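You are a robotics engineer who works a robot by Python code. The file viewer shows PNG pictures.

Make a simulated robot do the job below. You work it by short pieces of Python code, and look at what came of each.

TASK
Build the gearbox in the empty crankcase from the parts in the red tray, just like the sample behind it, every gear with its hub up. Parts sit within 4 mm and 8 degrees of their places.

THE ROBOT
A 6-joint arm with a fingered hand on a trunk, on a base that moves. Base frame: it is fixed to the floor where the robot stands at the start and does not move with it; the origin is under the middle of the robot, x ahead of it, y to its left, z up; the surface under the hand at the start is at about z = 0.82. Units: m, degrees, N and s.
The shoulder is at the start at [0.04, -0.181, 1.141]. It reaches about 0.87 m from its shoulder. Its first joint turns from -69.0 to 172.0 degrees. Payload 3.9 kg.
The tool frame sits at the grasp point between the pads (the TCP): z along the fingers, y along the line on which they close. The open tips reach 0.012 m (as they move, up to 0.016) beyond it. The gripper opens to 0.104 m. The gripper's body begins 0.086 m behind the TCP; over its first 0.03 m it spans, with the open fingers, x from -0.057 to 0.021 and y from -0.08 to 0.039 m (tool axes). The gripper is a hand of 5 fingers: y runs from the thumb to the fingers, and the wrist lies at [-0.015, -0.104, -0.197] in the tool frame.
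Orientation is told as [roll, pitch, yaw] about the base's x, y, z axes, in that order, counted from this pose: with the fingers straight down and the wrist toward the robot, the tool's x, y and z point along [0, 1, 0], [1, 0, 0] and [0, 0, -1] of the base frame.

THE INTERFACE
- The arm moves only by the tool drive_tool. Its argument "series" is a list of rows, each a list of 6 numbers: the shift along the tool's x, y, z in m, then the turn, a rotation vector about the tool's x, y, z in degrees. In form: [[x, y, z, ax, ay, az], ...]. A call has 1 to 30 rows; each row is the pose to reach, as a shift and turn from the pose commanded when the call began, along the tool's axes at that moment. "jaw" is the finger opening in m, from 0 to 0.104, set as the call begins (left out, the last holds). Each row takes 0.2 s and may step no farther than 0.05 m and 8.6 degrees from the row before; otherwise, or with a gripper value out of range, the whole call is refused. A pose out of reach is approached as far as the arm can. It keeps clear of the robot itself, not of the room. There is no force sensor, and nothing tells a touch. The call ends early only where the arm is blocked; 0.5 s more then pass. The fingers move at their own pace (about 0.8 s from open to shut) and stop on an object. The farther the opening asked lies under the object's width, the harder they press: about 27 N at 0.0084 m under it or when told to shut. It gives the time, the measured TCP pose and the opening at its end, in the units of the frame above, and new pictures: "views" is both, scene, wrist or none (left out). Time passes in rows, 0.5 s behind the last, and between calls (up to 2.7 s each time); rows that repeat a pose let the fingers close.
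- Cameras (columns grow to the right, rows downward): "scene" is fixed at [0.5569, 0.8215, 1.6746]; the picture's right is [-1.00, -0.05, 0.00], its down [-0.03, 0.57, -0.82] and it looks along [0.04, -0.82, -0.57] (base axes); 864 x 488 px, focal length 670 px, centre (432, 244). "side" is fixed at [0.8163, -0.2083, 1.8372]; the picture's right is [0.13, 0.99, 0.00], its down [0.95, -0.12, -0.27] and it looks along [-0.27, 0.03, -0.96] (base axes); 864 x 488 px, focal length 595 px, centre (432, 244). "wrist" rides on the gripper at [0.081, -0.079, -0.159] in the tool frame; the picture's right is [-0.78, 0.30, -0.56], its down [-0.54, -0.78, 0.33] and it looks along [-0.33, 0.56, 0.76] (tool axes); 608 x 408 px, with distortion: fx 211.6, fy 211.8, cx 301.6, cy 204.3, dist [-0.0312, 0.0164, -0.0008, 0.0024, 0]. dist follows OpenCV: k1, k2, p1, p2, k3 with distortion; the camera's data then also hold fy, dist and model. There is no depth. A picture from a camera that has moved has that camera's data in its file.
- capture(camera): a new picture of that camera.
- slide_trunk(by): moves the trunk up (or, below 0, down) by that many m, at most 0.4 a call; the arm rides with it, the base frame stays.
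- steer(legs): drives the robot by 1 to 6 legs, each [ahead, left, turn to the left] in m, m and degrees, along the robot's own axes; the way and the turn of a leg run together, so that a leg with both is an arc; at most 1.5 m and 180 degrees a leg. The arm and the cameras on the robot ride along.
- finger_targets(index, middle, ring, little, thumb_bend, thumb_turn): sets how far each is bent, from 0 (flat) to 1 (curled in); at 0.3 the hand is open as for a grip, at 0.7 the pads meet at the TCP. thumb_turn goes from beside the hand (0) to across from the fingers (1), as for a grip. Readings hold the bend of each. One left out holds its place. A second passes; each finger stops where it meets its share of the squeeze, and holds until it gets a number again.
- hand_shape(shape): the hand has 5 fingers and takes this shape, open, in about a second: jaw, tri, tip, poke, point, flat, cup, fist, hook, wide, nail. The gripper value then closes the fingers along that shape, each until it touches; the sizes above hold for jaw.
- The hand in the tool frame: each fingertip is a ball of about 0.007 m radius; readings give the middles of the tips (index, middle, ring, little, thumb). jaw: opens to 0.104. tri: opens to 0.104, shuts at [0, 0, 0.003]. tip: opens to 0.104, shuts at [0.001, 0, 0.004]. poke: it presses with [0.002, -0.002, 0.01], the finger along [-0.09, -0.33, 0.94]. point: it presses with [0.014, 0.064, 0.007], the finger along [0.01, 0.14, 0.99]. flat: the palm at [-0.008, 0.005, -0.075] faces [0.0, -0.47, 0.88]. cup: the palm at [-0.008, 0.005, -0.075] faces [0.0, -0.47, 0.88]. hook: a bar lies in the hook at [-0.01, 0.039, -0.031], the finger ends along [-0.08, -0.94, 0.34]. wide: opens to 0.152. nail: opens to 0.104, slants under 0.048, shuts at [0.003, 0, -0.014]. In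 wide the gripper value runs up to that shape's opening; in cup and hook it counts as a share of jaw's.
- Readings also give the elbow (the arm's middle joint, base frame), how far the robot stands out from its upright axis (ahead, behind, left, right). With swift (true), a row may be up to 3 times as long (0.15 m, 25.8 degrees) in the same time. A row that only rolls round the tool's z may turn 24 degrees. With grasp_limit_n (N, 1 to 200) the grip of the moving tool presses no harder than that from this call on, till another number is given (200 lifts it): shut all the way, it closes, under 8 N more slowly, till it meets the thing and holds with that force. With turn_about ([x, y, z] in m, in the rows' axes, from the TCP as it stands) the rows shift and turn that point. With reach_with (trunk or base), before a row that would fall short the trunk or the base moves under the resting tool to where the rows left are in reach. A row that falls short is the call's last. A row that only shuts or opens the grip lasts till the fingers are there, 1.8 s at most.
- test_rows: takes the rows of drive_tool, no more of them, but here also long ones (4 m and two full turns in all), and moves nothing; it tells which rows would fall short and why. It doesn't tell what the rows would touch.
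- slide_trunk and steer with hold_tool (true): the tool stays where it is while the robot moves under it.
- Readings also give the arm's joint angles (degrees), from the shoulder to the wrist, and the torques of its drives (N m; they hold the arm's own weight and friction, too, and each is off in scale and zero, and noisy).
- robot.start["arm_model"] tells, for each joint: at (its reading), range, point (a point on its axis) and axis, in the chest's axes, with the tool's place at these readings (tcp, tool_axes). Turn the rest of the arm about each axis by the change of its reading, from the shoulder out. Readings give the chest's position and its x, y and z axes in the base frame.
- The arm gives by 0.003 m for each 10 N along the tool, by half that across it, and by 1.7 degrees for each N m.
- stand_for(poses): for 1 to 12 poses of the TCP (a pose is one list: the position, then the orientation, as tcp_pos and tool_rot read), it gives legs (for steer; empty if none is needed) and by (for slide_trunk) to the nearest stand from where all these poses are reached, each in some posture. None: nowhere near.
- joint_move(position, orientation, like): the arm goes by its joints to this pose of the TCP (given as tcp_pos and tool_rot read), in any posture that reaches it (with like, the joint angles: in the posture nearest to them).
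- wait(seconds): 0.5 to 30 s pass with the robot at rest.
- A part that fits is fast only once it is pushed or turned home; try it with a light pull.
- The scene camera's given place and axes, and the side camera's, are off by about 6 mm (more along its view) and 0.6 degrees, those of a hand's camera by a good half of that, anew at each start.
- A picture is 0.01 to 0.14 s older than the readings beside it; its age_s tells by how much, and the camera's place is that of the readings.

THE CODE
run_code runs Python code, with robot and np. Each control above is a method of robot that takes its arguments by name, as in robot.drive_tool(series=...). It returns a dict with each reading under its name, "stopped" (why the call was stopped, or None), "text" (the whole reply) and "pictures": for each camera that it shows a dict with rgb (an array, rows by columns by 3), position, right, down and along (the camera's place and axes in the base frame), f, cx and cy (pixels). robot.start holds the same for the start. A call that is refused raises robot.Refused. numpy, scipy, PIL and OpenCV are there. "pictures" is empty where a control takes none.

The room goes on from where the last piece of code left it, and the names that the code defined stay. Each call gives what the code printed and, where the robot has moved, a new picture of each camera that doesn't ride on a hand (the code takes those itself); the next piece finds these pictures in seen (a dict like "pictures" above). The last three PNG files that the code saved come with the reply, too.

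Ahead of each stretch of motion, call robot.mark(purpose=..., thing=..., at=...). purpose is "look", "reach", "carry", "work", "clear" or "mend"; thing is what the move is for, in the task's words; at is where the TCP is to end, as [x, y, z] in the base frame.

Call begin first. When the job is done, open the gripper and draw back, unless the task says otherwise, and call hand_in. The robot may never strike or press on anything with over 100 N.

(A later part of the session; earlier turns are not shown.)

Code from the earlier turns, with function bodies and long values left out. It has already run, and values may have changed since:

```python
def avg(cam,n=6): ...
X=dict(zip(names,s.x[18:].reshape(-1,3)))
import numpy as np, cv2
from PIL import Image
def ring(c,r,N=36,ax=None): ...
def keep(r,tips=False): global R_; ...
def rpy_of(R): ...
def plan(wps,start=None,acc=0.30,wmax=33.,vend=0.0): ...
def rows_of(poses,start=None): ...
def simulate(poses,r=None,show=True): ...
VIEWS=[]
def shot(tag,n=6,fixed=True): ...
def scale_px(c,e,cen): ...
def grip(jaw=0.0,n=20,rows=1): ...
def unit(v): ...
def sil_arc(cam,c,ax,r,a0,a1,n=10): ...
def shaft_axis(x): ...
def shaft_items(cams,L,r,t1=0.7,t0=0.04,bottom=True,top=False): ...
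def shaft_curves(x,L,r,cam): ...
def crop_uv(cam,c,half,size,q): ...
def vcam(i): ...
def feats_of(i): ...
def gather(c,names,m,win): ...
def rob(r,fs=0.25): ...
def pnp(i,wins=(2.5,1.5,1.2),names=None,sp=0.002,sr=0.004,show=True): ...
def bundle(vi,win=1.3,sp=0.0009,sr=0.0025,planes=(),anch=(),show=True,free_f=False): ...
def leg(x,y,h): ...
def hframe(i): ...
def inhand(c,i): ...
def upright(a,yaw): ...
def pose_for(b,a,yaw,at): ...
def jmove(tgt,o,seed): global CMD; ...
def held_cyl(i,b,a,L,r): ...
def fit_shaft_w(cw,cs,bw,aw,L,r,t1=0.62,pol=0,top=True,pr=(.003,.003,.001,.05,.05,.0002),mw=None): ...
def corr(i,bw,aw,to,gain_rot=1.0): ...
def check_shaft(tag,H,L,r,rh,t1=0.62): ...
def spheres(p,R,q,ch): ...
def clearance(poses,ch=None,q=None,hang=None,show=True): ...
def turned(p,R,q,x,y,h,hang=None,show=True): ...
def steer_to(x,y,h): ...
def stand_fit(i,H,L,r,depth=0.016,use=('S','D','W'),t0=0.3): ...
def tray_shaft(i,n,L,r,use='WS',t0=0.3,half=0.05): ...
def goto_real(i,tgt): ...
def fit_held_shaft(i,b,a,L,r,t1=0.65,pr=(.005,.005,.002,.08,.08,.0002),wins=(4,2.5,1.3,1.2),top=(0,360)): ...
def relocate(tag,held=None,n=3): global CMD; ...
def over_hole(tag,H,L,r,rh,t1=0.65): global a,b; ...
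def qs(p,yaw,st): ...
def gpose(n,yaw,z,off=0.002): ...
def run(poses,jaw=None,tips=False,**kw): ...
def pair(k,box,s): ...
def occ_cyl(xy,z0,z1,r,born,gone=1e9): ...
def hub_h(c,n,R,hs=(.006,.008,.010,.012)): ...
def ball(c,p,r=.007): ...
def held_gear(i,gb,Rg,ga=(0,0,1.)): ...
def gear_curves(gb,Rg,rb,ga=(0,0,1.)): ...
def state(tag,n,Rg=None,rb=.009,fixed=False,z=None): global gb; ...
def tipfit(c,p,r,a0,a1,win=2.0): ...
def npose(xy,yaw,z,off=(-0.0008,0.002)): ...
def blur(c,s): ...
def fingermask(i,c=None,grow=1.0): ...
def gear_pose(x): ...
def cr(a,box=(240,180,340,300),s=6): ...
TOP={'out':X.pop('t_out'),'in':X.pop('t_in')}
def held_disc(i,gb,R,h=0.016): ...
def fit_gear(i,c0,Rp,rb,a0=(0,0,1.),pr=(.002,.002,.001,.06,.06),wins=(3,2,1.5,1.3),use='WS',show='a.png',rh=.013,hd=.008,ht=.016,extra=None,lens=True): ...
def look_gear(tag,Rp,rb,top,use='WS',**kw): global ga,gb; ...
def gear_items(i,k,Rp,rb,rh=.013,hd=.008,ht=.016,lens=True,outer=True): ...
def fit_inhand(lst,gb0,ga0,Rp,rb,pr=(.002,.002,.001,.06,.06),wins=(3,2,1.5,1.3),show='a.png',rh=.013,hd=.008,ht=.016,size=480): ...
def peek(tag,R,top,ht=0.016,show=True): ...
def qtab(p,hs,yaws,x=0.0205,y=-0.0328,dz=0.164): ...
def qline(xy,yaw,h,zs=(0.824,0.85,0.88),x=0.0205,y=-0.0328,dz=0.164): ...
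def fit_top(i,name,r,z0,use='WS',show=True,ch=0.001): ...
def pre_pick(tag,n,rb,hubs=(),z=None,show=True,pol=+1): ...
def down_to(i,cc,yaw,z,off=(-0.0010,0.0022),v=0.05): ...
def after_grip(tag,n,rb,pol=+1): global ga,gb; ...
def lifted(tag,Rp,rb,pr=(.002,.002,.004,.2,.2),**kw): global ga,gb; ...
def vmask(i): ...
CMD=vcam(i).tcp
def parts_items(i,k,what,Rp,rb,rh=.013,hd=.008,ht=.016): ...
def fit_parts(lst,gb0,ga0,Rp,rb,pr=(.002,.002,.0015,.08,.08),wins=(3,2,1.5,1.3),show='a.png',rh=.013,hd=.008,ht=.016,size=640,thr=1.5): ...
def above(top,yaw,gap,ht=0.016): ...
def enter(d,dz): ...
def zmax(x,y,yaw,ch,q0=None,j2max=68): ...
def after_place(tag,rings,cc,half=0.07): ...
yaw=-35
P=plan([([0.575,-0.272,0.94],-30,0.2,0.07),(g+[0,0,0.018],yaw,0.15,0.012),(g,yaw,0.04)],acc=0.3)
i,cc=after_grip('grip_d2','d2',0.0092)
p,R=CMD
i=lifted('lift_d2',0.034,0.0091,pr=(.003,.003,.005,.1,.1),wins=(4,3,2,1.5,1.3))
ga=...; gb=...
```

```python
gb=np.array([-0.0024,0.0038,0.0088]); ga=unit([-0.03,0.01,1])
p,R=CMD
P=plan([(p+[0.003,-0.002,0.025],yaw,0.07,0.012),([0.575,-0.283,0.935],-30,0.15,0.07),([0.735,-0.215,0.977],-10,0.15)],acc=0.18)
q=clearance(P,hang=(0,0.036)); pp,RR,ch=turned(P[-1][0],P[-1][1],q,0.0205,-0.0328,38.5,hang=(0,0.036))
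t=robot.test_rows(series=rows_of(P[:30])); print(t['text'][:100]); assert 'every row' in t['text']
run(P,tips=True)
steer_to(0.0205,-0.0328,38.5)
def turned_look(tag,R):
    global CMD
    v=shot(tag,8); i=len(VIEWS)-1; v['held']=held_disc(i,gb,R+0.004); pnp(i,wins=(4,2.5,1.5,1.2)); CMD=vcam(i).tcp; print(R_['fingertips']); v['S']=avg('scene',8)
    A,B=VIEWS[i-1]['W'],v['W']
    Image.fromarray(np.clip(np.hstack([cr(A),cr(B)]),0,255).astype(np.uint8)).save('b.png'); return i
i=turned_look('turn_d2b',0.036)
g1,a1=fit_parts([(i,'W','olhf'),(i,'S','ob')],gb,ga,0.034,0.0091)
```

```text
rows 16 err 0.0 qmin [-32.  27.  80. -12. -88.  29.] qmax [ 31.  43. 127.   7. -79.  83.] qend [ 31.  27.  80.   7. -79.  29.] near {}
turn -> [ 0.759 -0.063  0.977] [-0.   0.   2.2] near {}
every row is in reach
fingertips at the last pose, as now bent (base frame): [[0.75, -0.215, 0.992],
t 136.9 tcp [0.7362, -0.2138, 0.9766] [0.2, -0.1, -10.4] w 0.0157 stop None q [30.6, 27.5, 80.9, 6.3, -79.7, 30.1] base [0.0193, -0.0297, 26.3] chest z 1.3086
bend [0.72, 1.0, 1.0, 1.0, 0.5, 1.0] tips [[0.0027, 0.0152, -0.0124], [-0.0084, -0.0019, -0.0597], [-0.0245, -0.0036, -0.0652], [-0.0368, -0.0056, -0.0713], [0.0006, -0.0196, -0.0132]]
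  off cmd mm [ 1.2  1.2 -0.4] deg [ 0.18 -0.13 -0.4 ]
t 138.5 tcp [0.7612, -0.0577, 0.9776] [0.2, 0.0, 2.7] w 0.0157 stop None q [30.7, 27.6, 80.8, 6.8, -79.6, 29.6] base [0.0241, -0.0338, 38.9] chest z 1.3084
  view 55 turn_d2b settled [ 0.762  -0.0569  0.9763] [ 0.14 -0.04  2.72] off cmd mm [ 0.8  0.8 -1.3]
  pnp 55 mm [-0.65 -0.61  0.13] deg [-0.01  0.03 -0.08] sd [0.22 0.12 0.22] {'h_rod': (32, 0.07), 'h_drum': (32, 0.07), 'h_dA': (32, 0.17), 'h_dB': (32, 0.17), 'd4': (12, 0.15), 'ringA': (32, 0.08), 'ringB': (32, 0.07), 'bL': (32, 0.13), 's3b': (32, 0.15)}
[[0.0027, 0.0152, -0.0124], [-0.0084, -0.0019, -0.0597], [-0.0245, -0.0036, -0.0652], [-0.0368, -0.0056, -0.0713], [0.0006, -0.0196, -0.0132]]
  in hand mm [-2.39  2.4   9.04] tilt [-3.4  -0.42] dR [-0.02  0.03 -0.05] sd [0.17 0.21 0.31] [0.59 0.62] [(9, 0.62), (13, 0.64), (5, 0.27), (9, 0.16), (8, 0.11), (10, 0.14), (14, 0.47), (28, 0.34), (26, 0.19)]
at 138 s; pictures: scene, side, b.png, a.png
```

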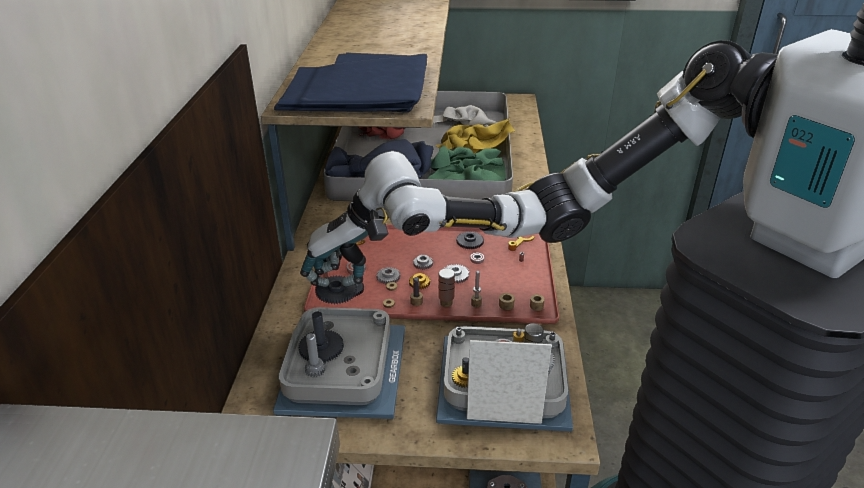

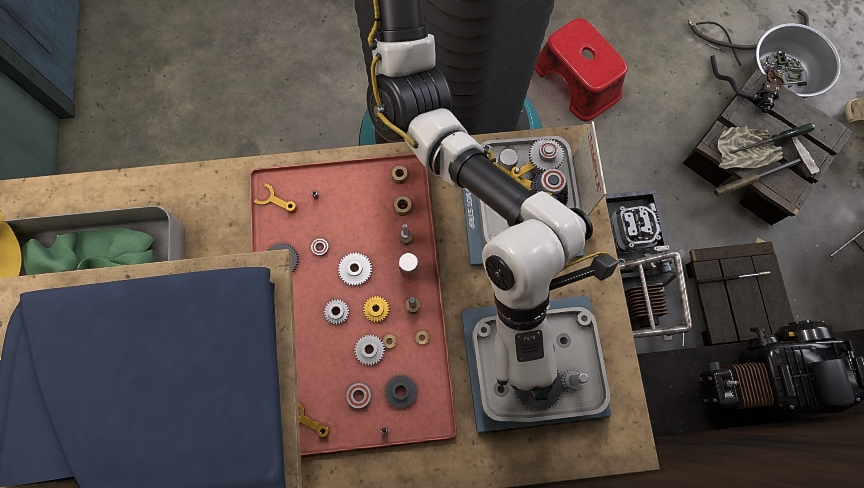

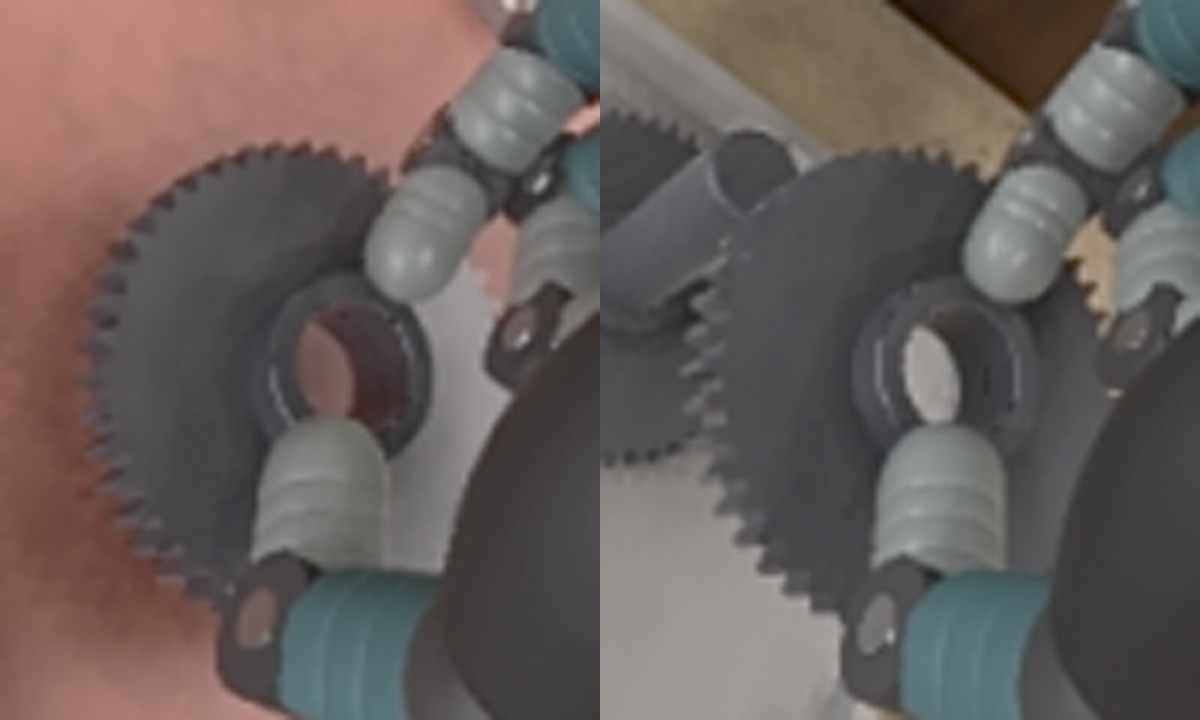

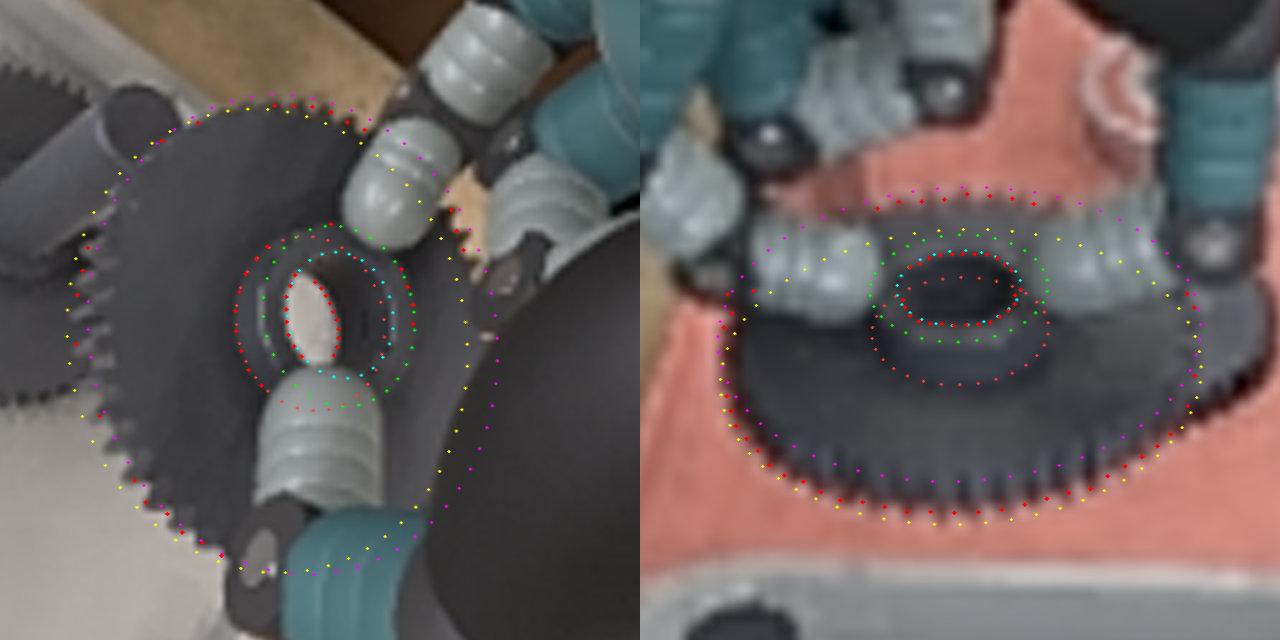

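```python
gb,ga=g1,a1
pc,Rc=above(TOP['out'],2,0.003)
P=plan([(pc+[0,0,0.016],Rc,0.08,0.008),(pc,Rc,0.03)],acc=0.2); clearance(P); run(P)
i=peek('d2_near',0.036,TOP['out'])
g1,a1=fit_parts([(i,'W','ohf'),(i,'S','ob')],gb,ga,0.034,0.0091)
pt,RH=hframe(i); print('with new fit',np.round((pt+RH@(g1-0.016*a1)-TOP['out'])*1000,2))
```

```text
rows 6 err 0.0 qmin [ 32.  22.  60.   2. -79.  26.] qmax [ 42.  27.  78.   7. -73.  29.] qend [ 42.  22.  60.   2. -73.  26.] near {}
t 140.7 tcp [0.79, -0.0308, 0.9517] [-0.2, 3.5, 2.0] w 0.0155 stop None q [41.0, 22.6, 61.9, 2.4, -73.8, 26.4] base [0.0241, -0.0338, 38.9] chest z 1.3084
  off cmd mm [-2.4 -2.5  0.1] deg [ 0.21  0.12 -0.  ]
  view 56 d2_near settled [ 0.7913 -0.0314  0.9506] [-0.33  3.32  1.86] off cmd mm [-1.2 -3.1 -0.9]
  real [ 0.7902 -0.031   0.9513] -cmd mm [-2.2 -2.7 -0.2] bottom-top mm [-2.23 -2.65  2.76] axis [ 0.  -0.1] torq [20.16, 7.42, -0.42, 7.78, -1.29, 0.82, 0.07]
  in hand mm [-2.18  2.41  8.78] tilt [-1.91 -1.76] dR [ 0.12 -0.11  0.09] sd [0.23 0.29 0.38] [0.9  0.84] [(9, 0.3), (17, 0.66), (3, 0.44), (9, 0.18), (13, 0.2), (29, 0.44), (26, 0.35)]
with new fit [-2.47 -2.27  2.51]
at 141 s; pictures: scene, side, b.png, a.png
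```

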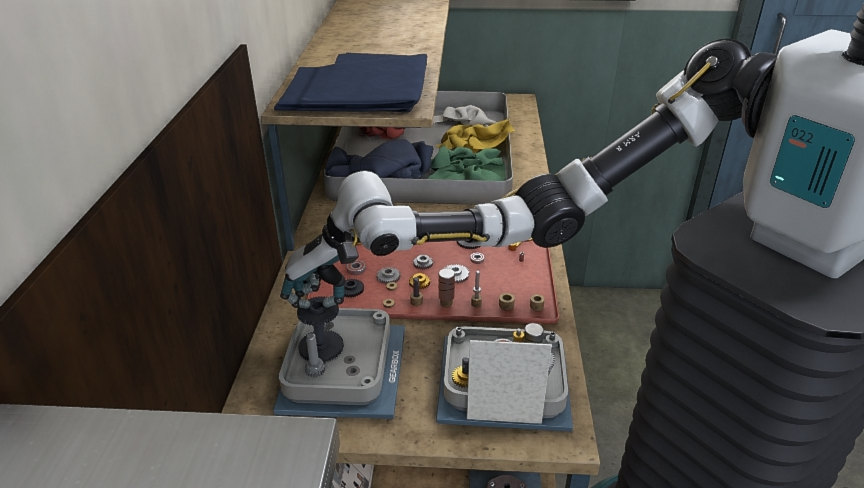

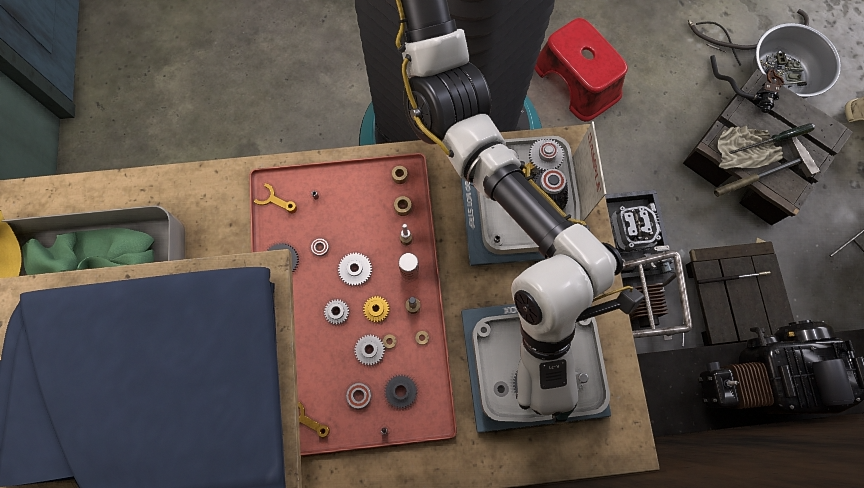

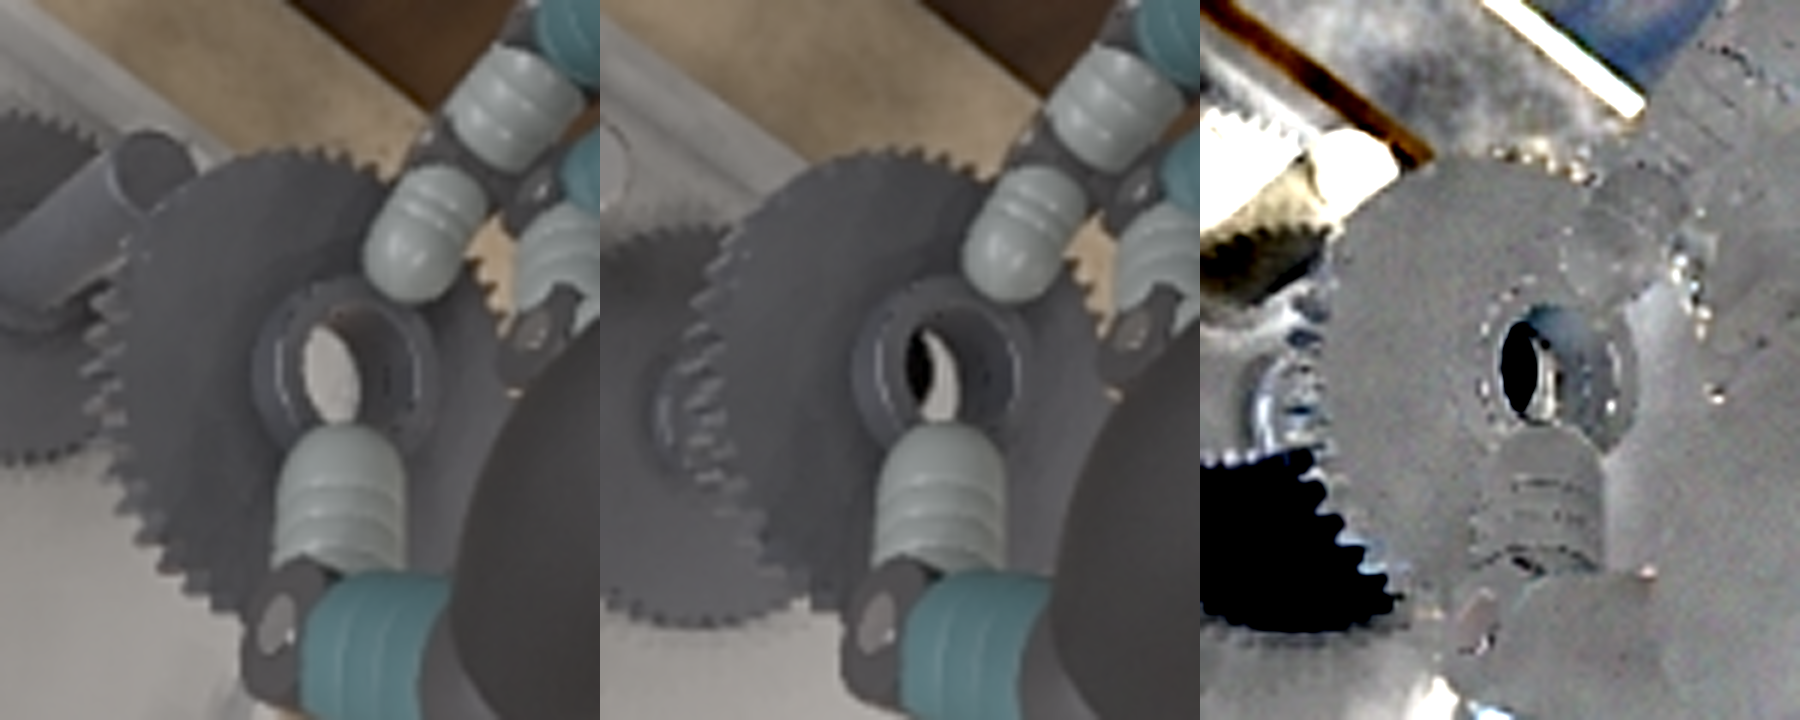

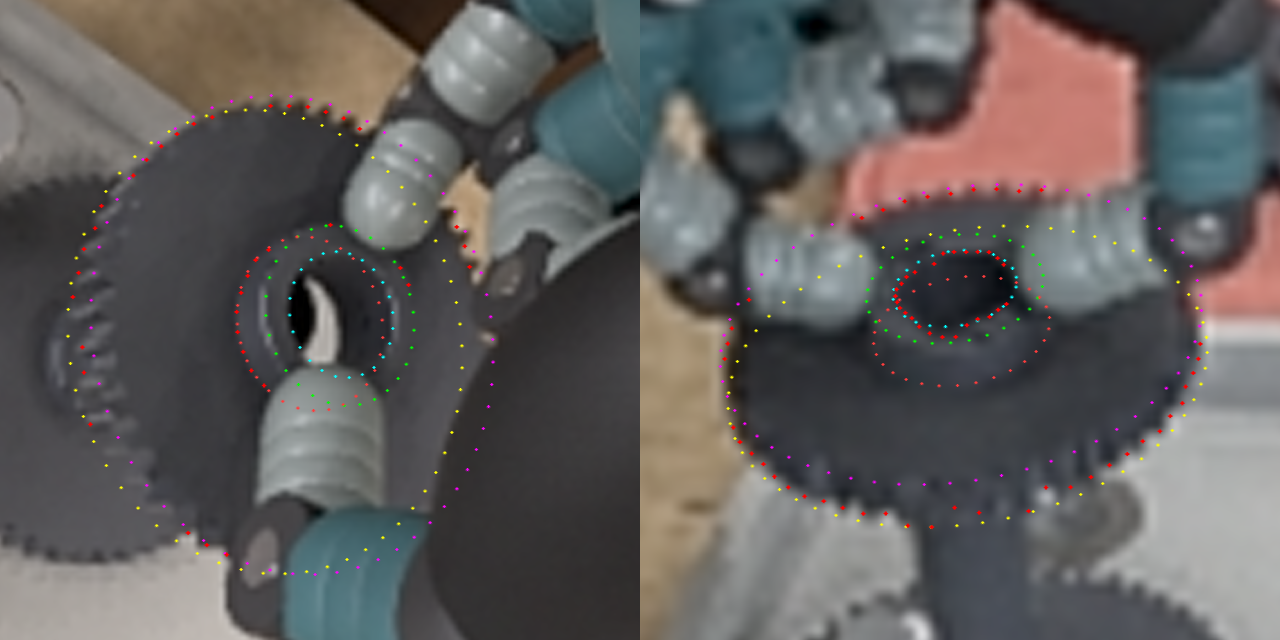

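```python
enter((0.0022,0.0020),0.009)
i=peek('d2_enter',0.036,TOP['out'])
```

```text
t 141.8 tcp [0.7936, -0.0287, 0.9447] [-0.3, 3.3, 1.9] w 0.0154 stop None q [41.8, 22.1, 59.3, 1.9, -71.9, 26.3] base [0.0241, -0.0338, 38.9] chest z 1.3084
  off cmd mm [-1.  -2.4  2.1] deg [ 0.12 -0.09 -0.09]
  view 57 d2_enter settled [ 0.7933 -0.0295  0.9447] [-0.29  3.55  1.82] off cmd mm [-1.4 -3.2  2.1]
  real [ 0.7936 -0.0288  0.9435] -cmd mm [-1.  -2.5  0.9] bottom-top mm [ 1.22 -0.44 -5.05] axis [ 0.  -0.2] torq [20.53, 6.64, -0.51, 8.42, -1.33, 0.94, 0.05]
at 142 s; pictures: scene, side, b.png
```

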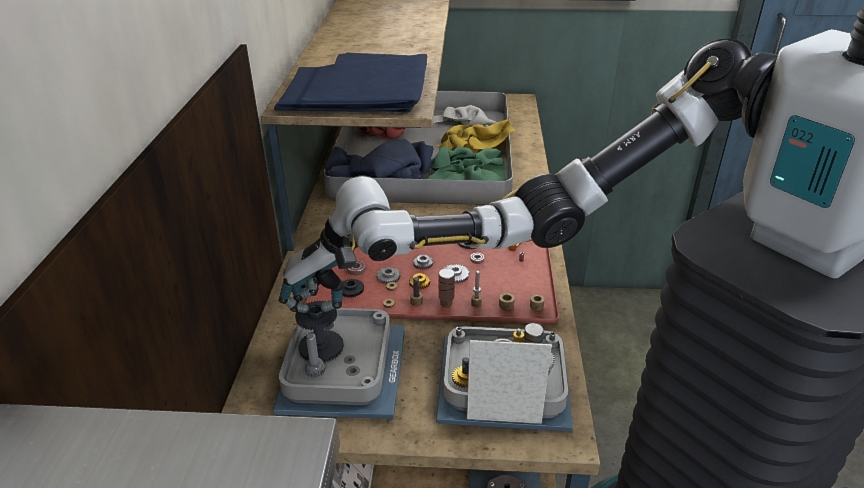

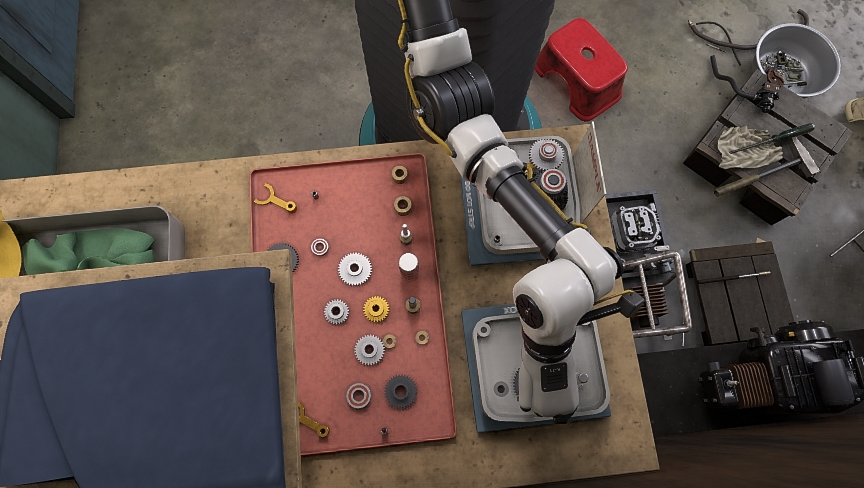

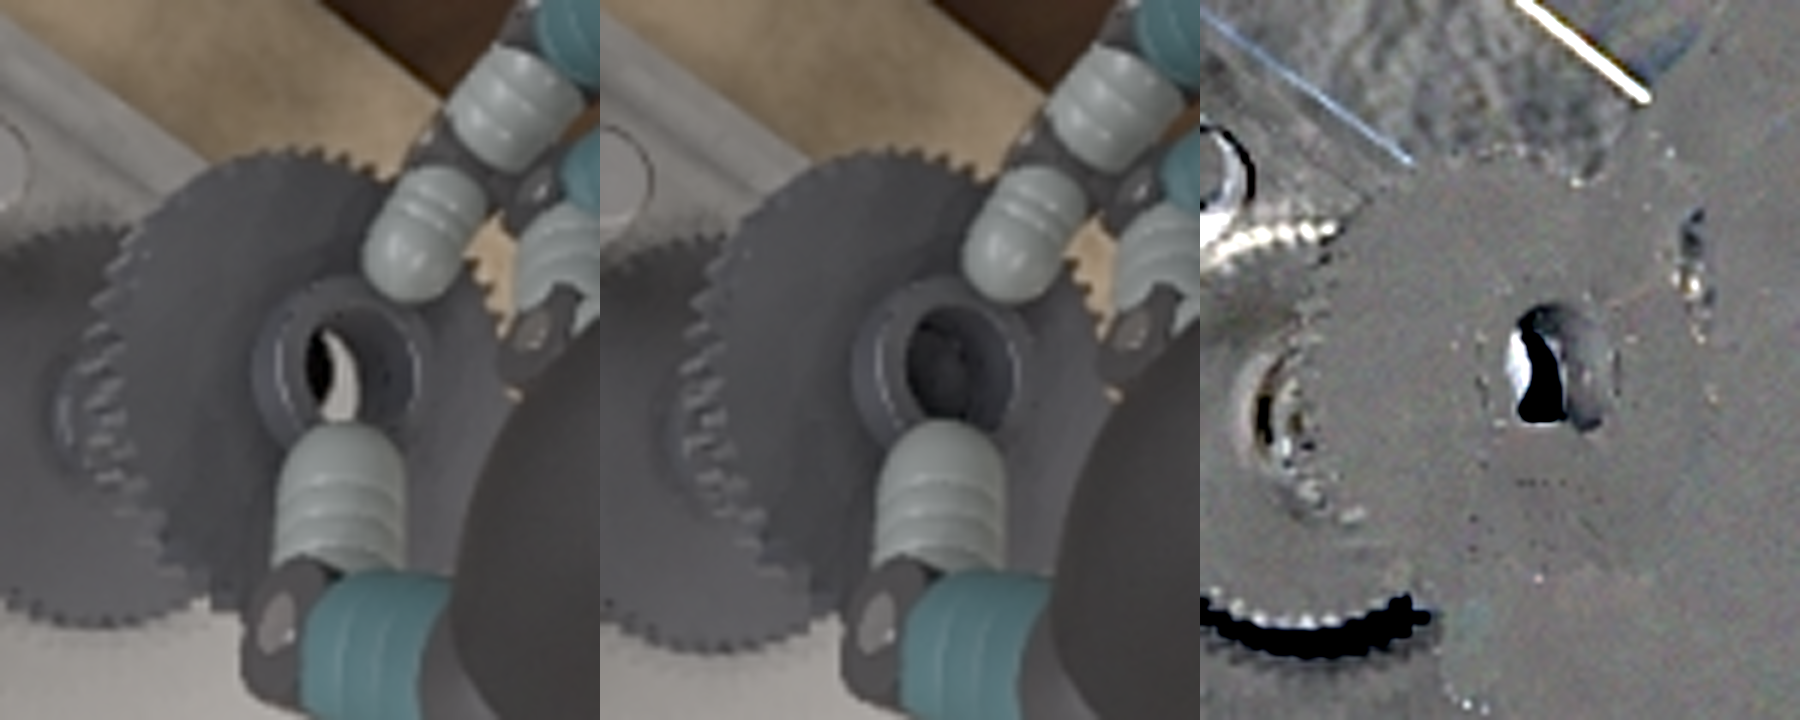

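```python
p,R=CMD; pl=p+[-0.0009,0,-0.029]
yaw=-58; g=npose(X['s2'],yaw,0.848)
P=plan([(pl+[0,0,0.054],0,0.10,0.015),([0.715,-0.17,0.962],-28,0.2,0.07),([0.665,-0.285,0.90],-52,0.17,0.04),(g+[0,0,0.014],yaw,0.12,0.010),(g,yaw,0.04)],start=(pl,R),acc=0.3)
clearance(P); simulate(P)
t=robot.test_rows(series=rows_of(P[:28]+[(g-[0,0,0.024],P[-1][1])])); print(t['text'][:300])
print(np.round([np.r_[a,rpy_of(b)[2]] for a,b in P],3))
```

```text
rows 17 err 0.0 qmin [-21.  21.  55.  -0. -91.  27.] qmax [ 41.  59.  96.  20. -67. 110.] qend [-20.  55.  94.  17. -81. 109.] near {'table': (0.038, 16, 3)}
rows 17 err 0.0 qmin [-21.  21.  55.  -0. -91.  27.] qmax [ 41.  59.  96.  20. -67. 110.] step 8.0 elbow zmin 1.06
every row is in reach
fingertips at the last pose, as now bent (base frame): [[0.635, -0.352, 0.838], [0.617, -0.343, 0.885], [0.602, -0.35, 0.891], [0.591, -0.355, 0.897], [0.616, -0.322, 0.839]]
[[  0.794  -0.026   0.921   1.718]
 [  0.794  -0.026   0.938   1.084]
 [  0.793  -0.027   0.958   0.283]
 [  0.783  -0.047   0.967  -3.947]
 [  0.765  -0.078   0.966 -10.102]
 [  0.748  -0.11    0.964 -16.393]
 [  0.731  -0.142   0.961 -22.688]
 [  0.715  -0.174   0.954 -28.936]
 [  0.701  -0.203   0.943 -34.94 ]
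 [  0.689  -0.231   0.929 -40.632]
 [  0.677  -0.257   0.915 -46.161]
 [  0.665  -0.281   0.901 -50.583]
 [  0.653  -0.301   0.889 -53.615]
 [  0.642  -0.318   0.877 -55.616]
 [  0.63   -0.333   0.866 -57.365]
 [  0.626  -0.339   0.854 -57.991]
 [  0.626  -0.339   0.848 -58.   ]]
at 142 s; pictures: scene, side
```

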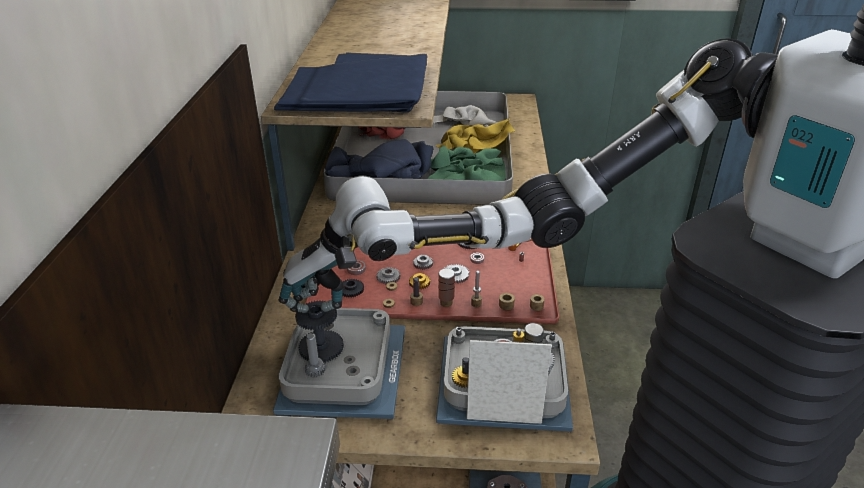

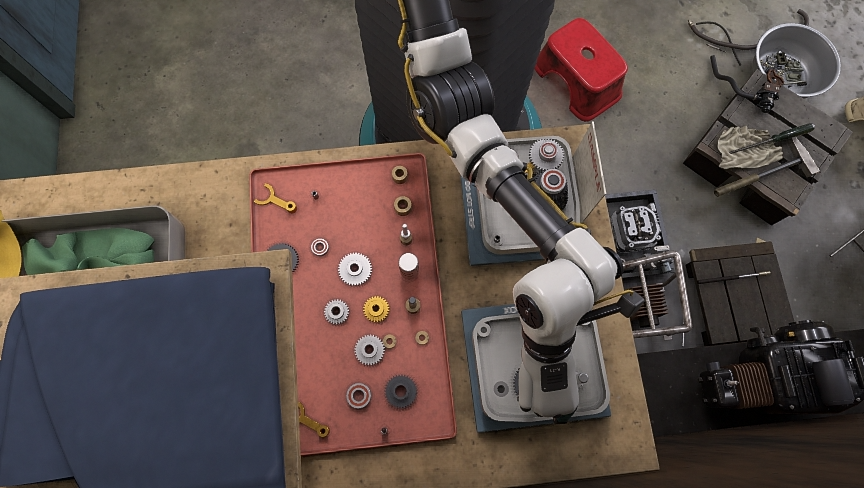

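```python
def release(pl,back,yawb,thing,jaw=0.037,up=0.054):
    p,R=CMD
    if pl is not None: run(plan([(pl,R,0.04)]))
    robot.mark(purpose='clear',thing=thing,at=[float(v) for v in back])
    p,R=CMD
    P=plan([(p+[0,0,up],R,0.10,0.014),(back,yawb,0.12)],acc=0.3)
    return run([(p,R)]*2+P,jaw=jaw,tips=True)
release(pl,[0.76,-0.085,0.968],-12,'second dark gear')
occ_cyl(TOP['out'],0.881,0.898,0.037,len(VIEWS))
cc=np.r_[X['h_out'][:2],0.8653+0.032]
i=after_place('after_d2',[ring(cc,.013),ring(cc-[0,0,.008],.0355,60),ring(TOP['out'],.009,20),ring(TOP['in'],.0075,20)],cc+[0,0.01,0.005],0.065)
```

```text
t 143.3 tcp [0.7921, -0.0269, 0.9167] [-0.2, 3.4, 1.8] w 0.0154 stop None q [40.8, 21.2, 55.8, 1.0, -67.5, 27.1] base [0.0241, -0.0338, 38.8] chest z 1.3084
  off cmd mm [-1.6 -0.6  3.1] deg [ 0.22  0.02 -0.2 ]
t 146.4 tcp [0.7588, -0.0863, 0.9718] [0.1, 0.0, -12.1] w 0.0372 stop None q [29.5, 27.6, 79.9, -0.4, -83.0, 42.8] base [0.0241, -0.0338, 38.9] chest z 1.3076
bend [0.67, 0.93, 0.95, 0.96, 0.45, 1.0] tips [[0.0019, 0.0256, -0.0141], [-0.008, -0.0039, -0.0473], [-0.0254, -0.007, -0.0559], [-0.0362, -0.0076, -0.0617], [0.0006, -0.0275, -0.0152]]
  off cmd mm [-1.2 -1.3  3.8] deg [ 0.1  -0.02 -0.1 ]
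  view 58 after_d2 settled [ 0.7584 -0.0868  0.9693] [  0.11   0.05 -12.06] off cmd mm [-1.6 -1.8  1.3]
  pnp 58 mm [-0.3   0.61  0.92] deg [-0.11 -0.14 -0.05] sd [0.21 0.12 0.15] {'h_kick': (31, 0.1), 'h_rod': (32, 0.08), 'h_drum': (32, 0.09), 'h_dA': (32, 0.21), 'h_dB': (32, 0.23), 's2': (32, 0.11), 'gold': (32, 0.08), 'ringA': (32, 0.08), 'ringB': (32, 0.1), 's3b': (32, 0.13)}
at 146 s; pictures: scene, side, a.png
```

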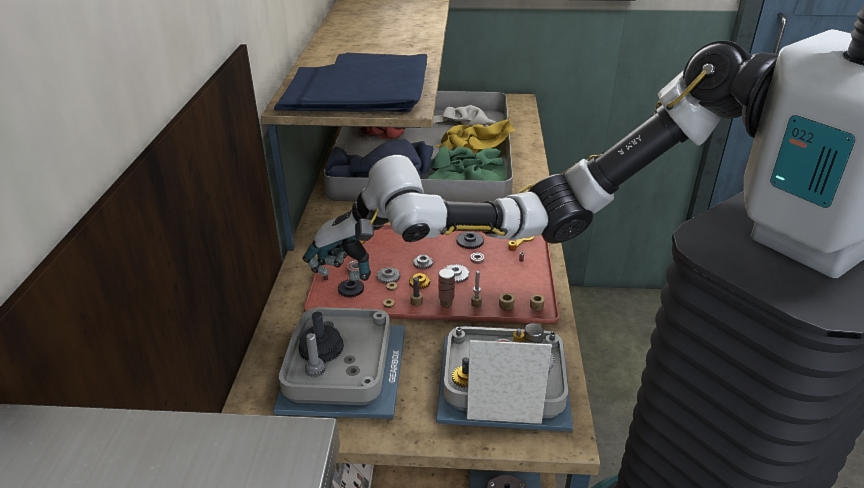

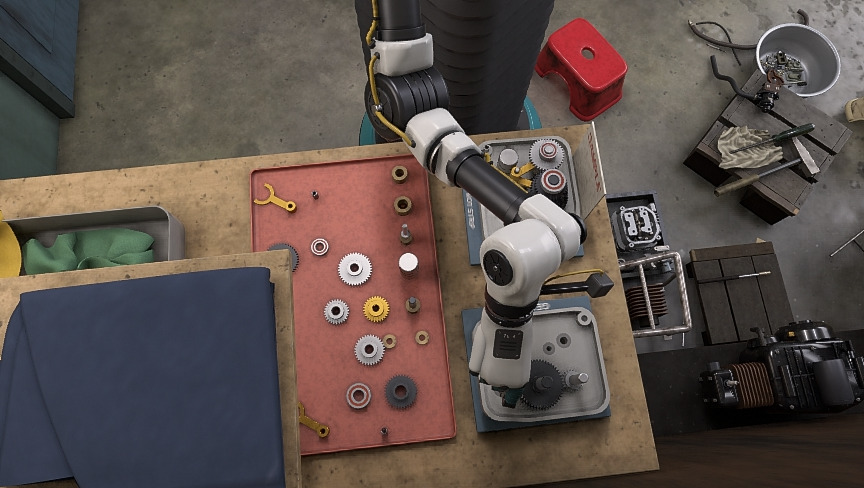

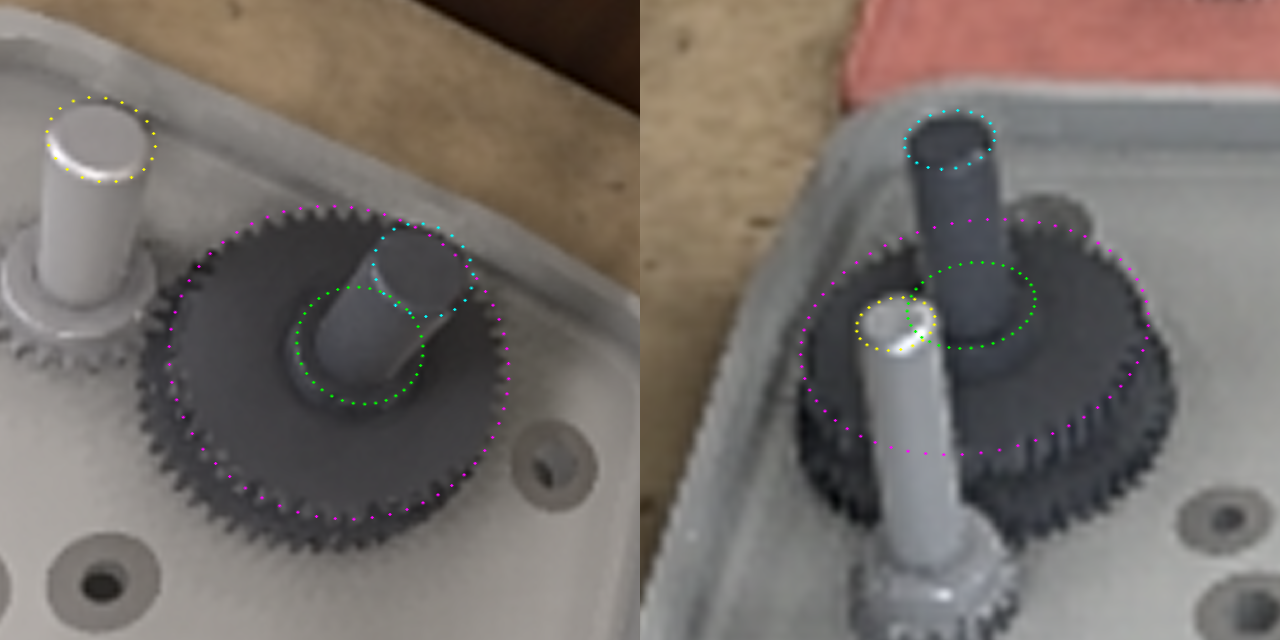

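```python
robot.mark(purpose='reach',thing='second bright gear',at=[0.626,-0.339,0.826])
yaw=-58; g=npose(X['s2'],yaw,0.848)
P=plan([([0.715,-0.18,0.955],-32,0.2,0.06),([0.665,-0.285,0.90],-52,0.17,0.04),(g+[0,0,0.014],yaw,0.12,0.010),(g,yaw,0.04)],acc=0.3)
clearance(P); run(P)
i,cc=pre_pick('pre_s2','s2',0.0077,[(0.013,0),(0.0215,0.008)])
```

```text
rows 13 err 0.0 qmin [-21.  28.  79.  -0. -91.  44.] qmax [ 29.  58.  96.  20. -82. 110.] qend [-20.  55.  93.  17. -82. 109.] near {'table': (0.038, 12, 3)}
t 150.1 tcp [0.6251, -0.3395, 0.8501] [0.2, 0.1, -57.7] w 0.0372 stop None q [-20.7, 56.0, 95.2, 17.6, -81.9, 109.8] base [0.0241, -0.0338, 38.9] chest z 1.3088
  off cmd mm [-1.3 -0.5  2.1] deg [ 0.19 -0.12  0.3 ]
  view 59 pre_s2 settled [ 0.6252 -0.3382  0.8475] [  0.19   0.13 -57.69] off cmd mm [-1.2  0.8 -0.5]
  pnp 59 mm [-0.21  0.39  0.89] deg [ 0.06  0.05 -0.08] sd [0.04 0.04 0.05] {'d4': (27, 0.38), 's2': (32, 0.12), 's4': (32, 0.18), 'gold': (32, 0.49), 'ringA': (32, 0.41), 'ringB': (30, 0.41), 'fk1': (32, 0.11), 'bL': (32, 0.13), 'fk2': (30, 0.12), 's3b': (32, 0.18)}
  real [ 0.625  -0.3378  0.8484] -cmd [-1.4  1.2  0.4] part [ 0.6277 -0.3374  0.8387] vs X mm [-0.01 -0.06  0.  ] r 0.0078 [(40, 0.07)] in hand [ 1.1  2.5 -9.7]
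at 150 s; pictures: scene, side, a.png
```

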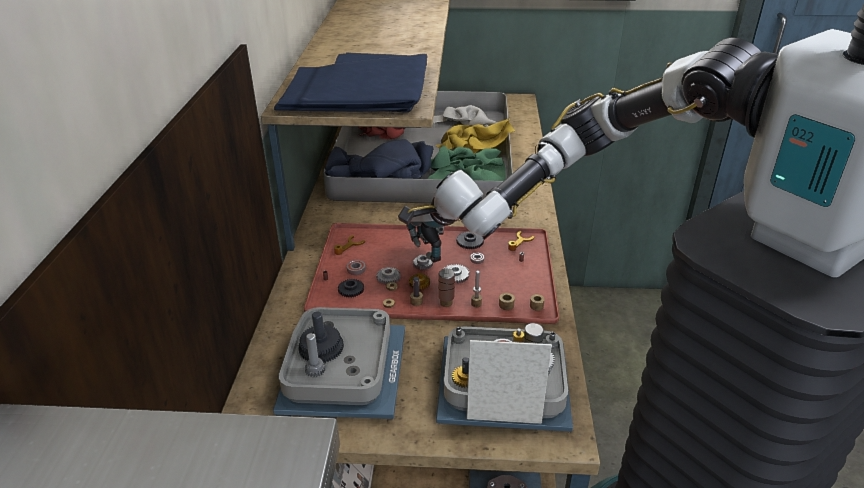

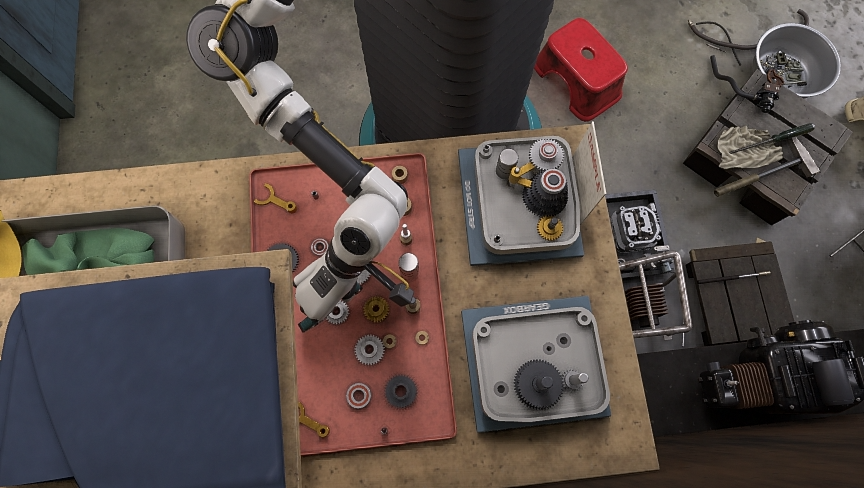

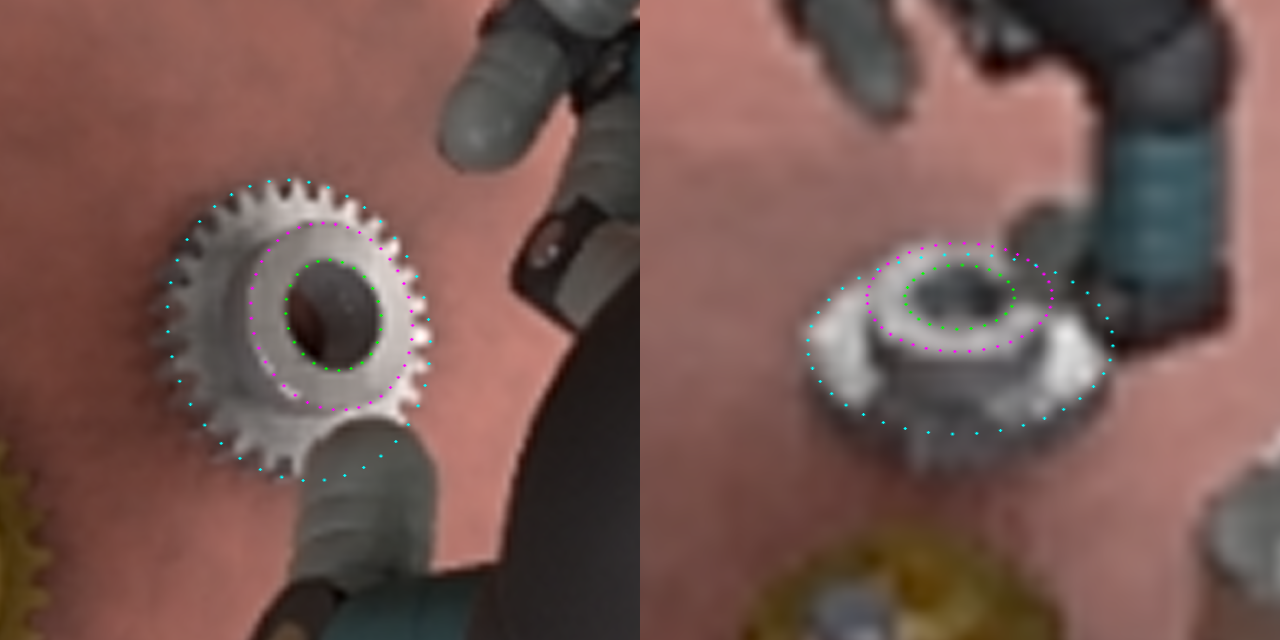

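```python
def pick_hub(i,cc,n,rb,thing,to,z=0.8262,N=30,off=(-0.0015,0.0022)):
    run(down_to(i,cc,yaw,z,off=off))
    grip(0.0,N,rows=3)
    i,cc=after_grip('grip_'+n,n,rb)
    robot.mark(purpose='carry',thing=thing,at=[float(v) for v in to])
    p,R=CMD
    run([(p+[0,0,dz],R) for dz in (0.003,0.007,0.012,0.017,0.022)],tips=True)
    v=shot('lift_'+n,8); i=len(VIEWS)-1; pnp(i,show=False); v['S']=avg('scene',8)
    A,B=VIEWS[i-1]['W'],v['W']
    Image.fromarray(np.clip(np.hstack([cr(A),cr(B)]),0,255).astype(np.uint8)).save('b.png')
    print('  real',np.round(hframe(i)[0],4),'torq',R_['joint torques']); return i
i=pick_hub(i,cc,'s2',0.0077,'second bright gear',[0.793,0.027,0.915])
g1,a1=fit_parts([(i,'W','bhf'),(i,'S','b')],np.array([-0.002,0.0025,0.010]),[0,0,1.],0.020,0.0076,pr=(.002,.002,.003,.08,.08))
```

```text
t 151.4 tcp [0.6269, -0.3415, 0.8261] [0.2, 0.1, -57.8] w 0.0372 stop None q [-17.5, 50.9, 90.4, 13.3, -79.8, 106.3] base [0.0241, -0.0338, 38.9] chest z 1.3088
  off cmd mm [-1.1 -0.5  0.3] deg [ 0.19 -0.12  0.2 ]
t 153.2 tcp [0.6251, -0.341, 0.8273] [0.3, 0.1, -57.7] w 0.0192 stop None q [-17.7, 51.2, 90.5, 13.5, -79.8, 106.4] base [0.0241, -0.0338, 38.9] chest z 1.3086
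bend [0.72, 0.98, 1.0, 1.0, 0.5, 1.0] tips [[0.0028, 0.0162, -0.0133], [-0.0079, -0.0043, -0.0553], [-0.0241, -0.0059, -0.0628], [-0.0356, -0.0087, -0.0688], [0.0025, -0.0201, -0.0141]]
  view 60 grip_s2 settled [ 0.6252 -0.3407  0.8272] [  0.28   0.2  -57.74] off cmd mm [-2.8  0.3  1.4]
  real [ 0.6259 -0.3407  0.8271] -cmd [-2.2  0.3  1.4] moved [ 0.7 -0.6  0. ] [(31, 0.25)] in hand [-1.   3.6 11.6] tips z [0.8404 0.8413] radial [0.0173 0.0191] torq [4.78, 12.92, -0.64, 3.04, -1.03, -0.04, 0.04]
t 154.6 tcp [0.6257, -0.341, 0.8493] [0.4, 0.1, -58.1] w 0.0185 stop None q [-20.6, 56.2, 94.7, 18.0, -81.7, 110.0] base [0.0241, -0.0338, 38.9] chest z 1.3077
bend [0.72, 1.0, 1.0, 1.0, 0.5, 1.0] tips [[0.0028, 0.0162, -0.0133], [-0.0096, -0.0035, -0.0584], [-0.0252, -0.0038, -0.0659], [-0.0377, -0.006, -0.0709], [0.0024, -0.0195, -0.0142]]
  off cmd mm [-2.3  0.   1.5] deg [ 0.3  -0.29 -0.1 ]
  view 61 lift_s2 settled [ 0.6269 -0.3424  0.8484] [  0.25   0.18 -58.08] off cmd mm [-1.2 -1.4  0.6]
  real [ 0.627  -0.341   0.8483] torq [5.49, 14.0, -0.45, 3.01, -1.38, -0.26, 0.03]
  in hand mm [-2.06  2.74  9.85] tilt [-9.93  3.36] dR [ 0.   -0.16  0.  ] sd [0.41 0.39 0.73] [1.45 2.05] [(4, 0.13), (8, 0.81), (19, 0.53), (17, 0.28)]
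at 155 s; pictures: scene, side, b.png, a.png
```

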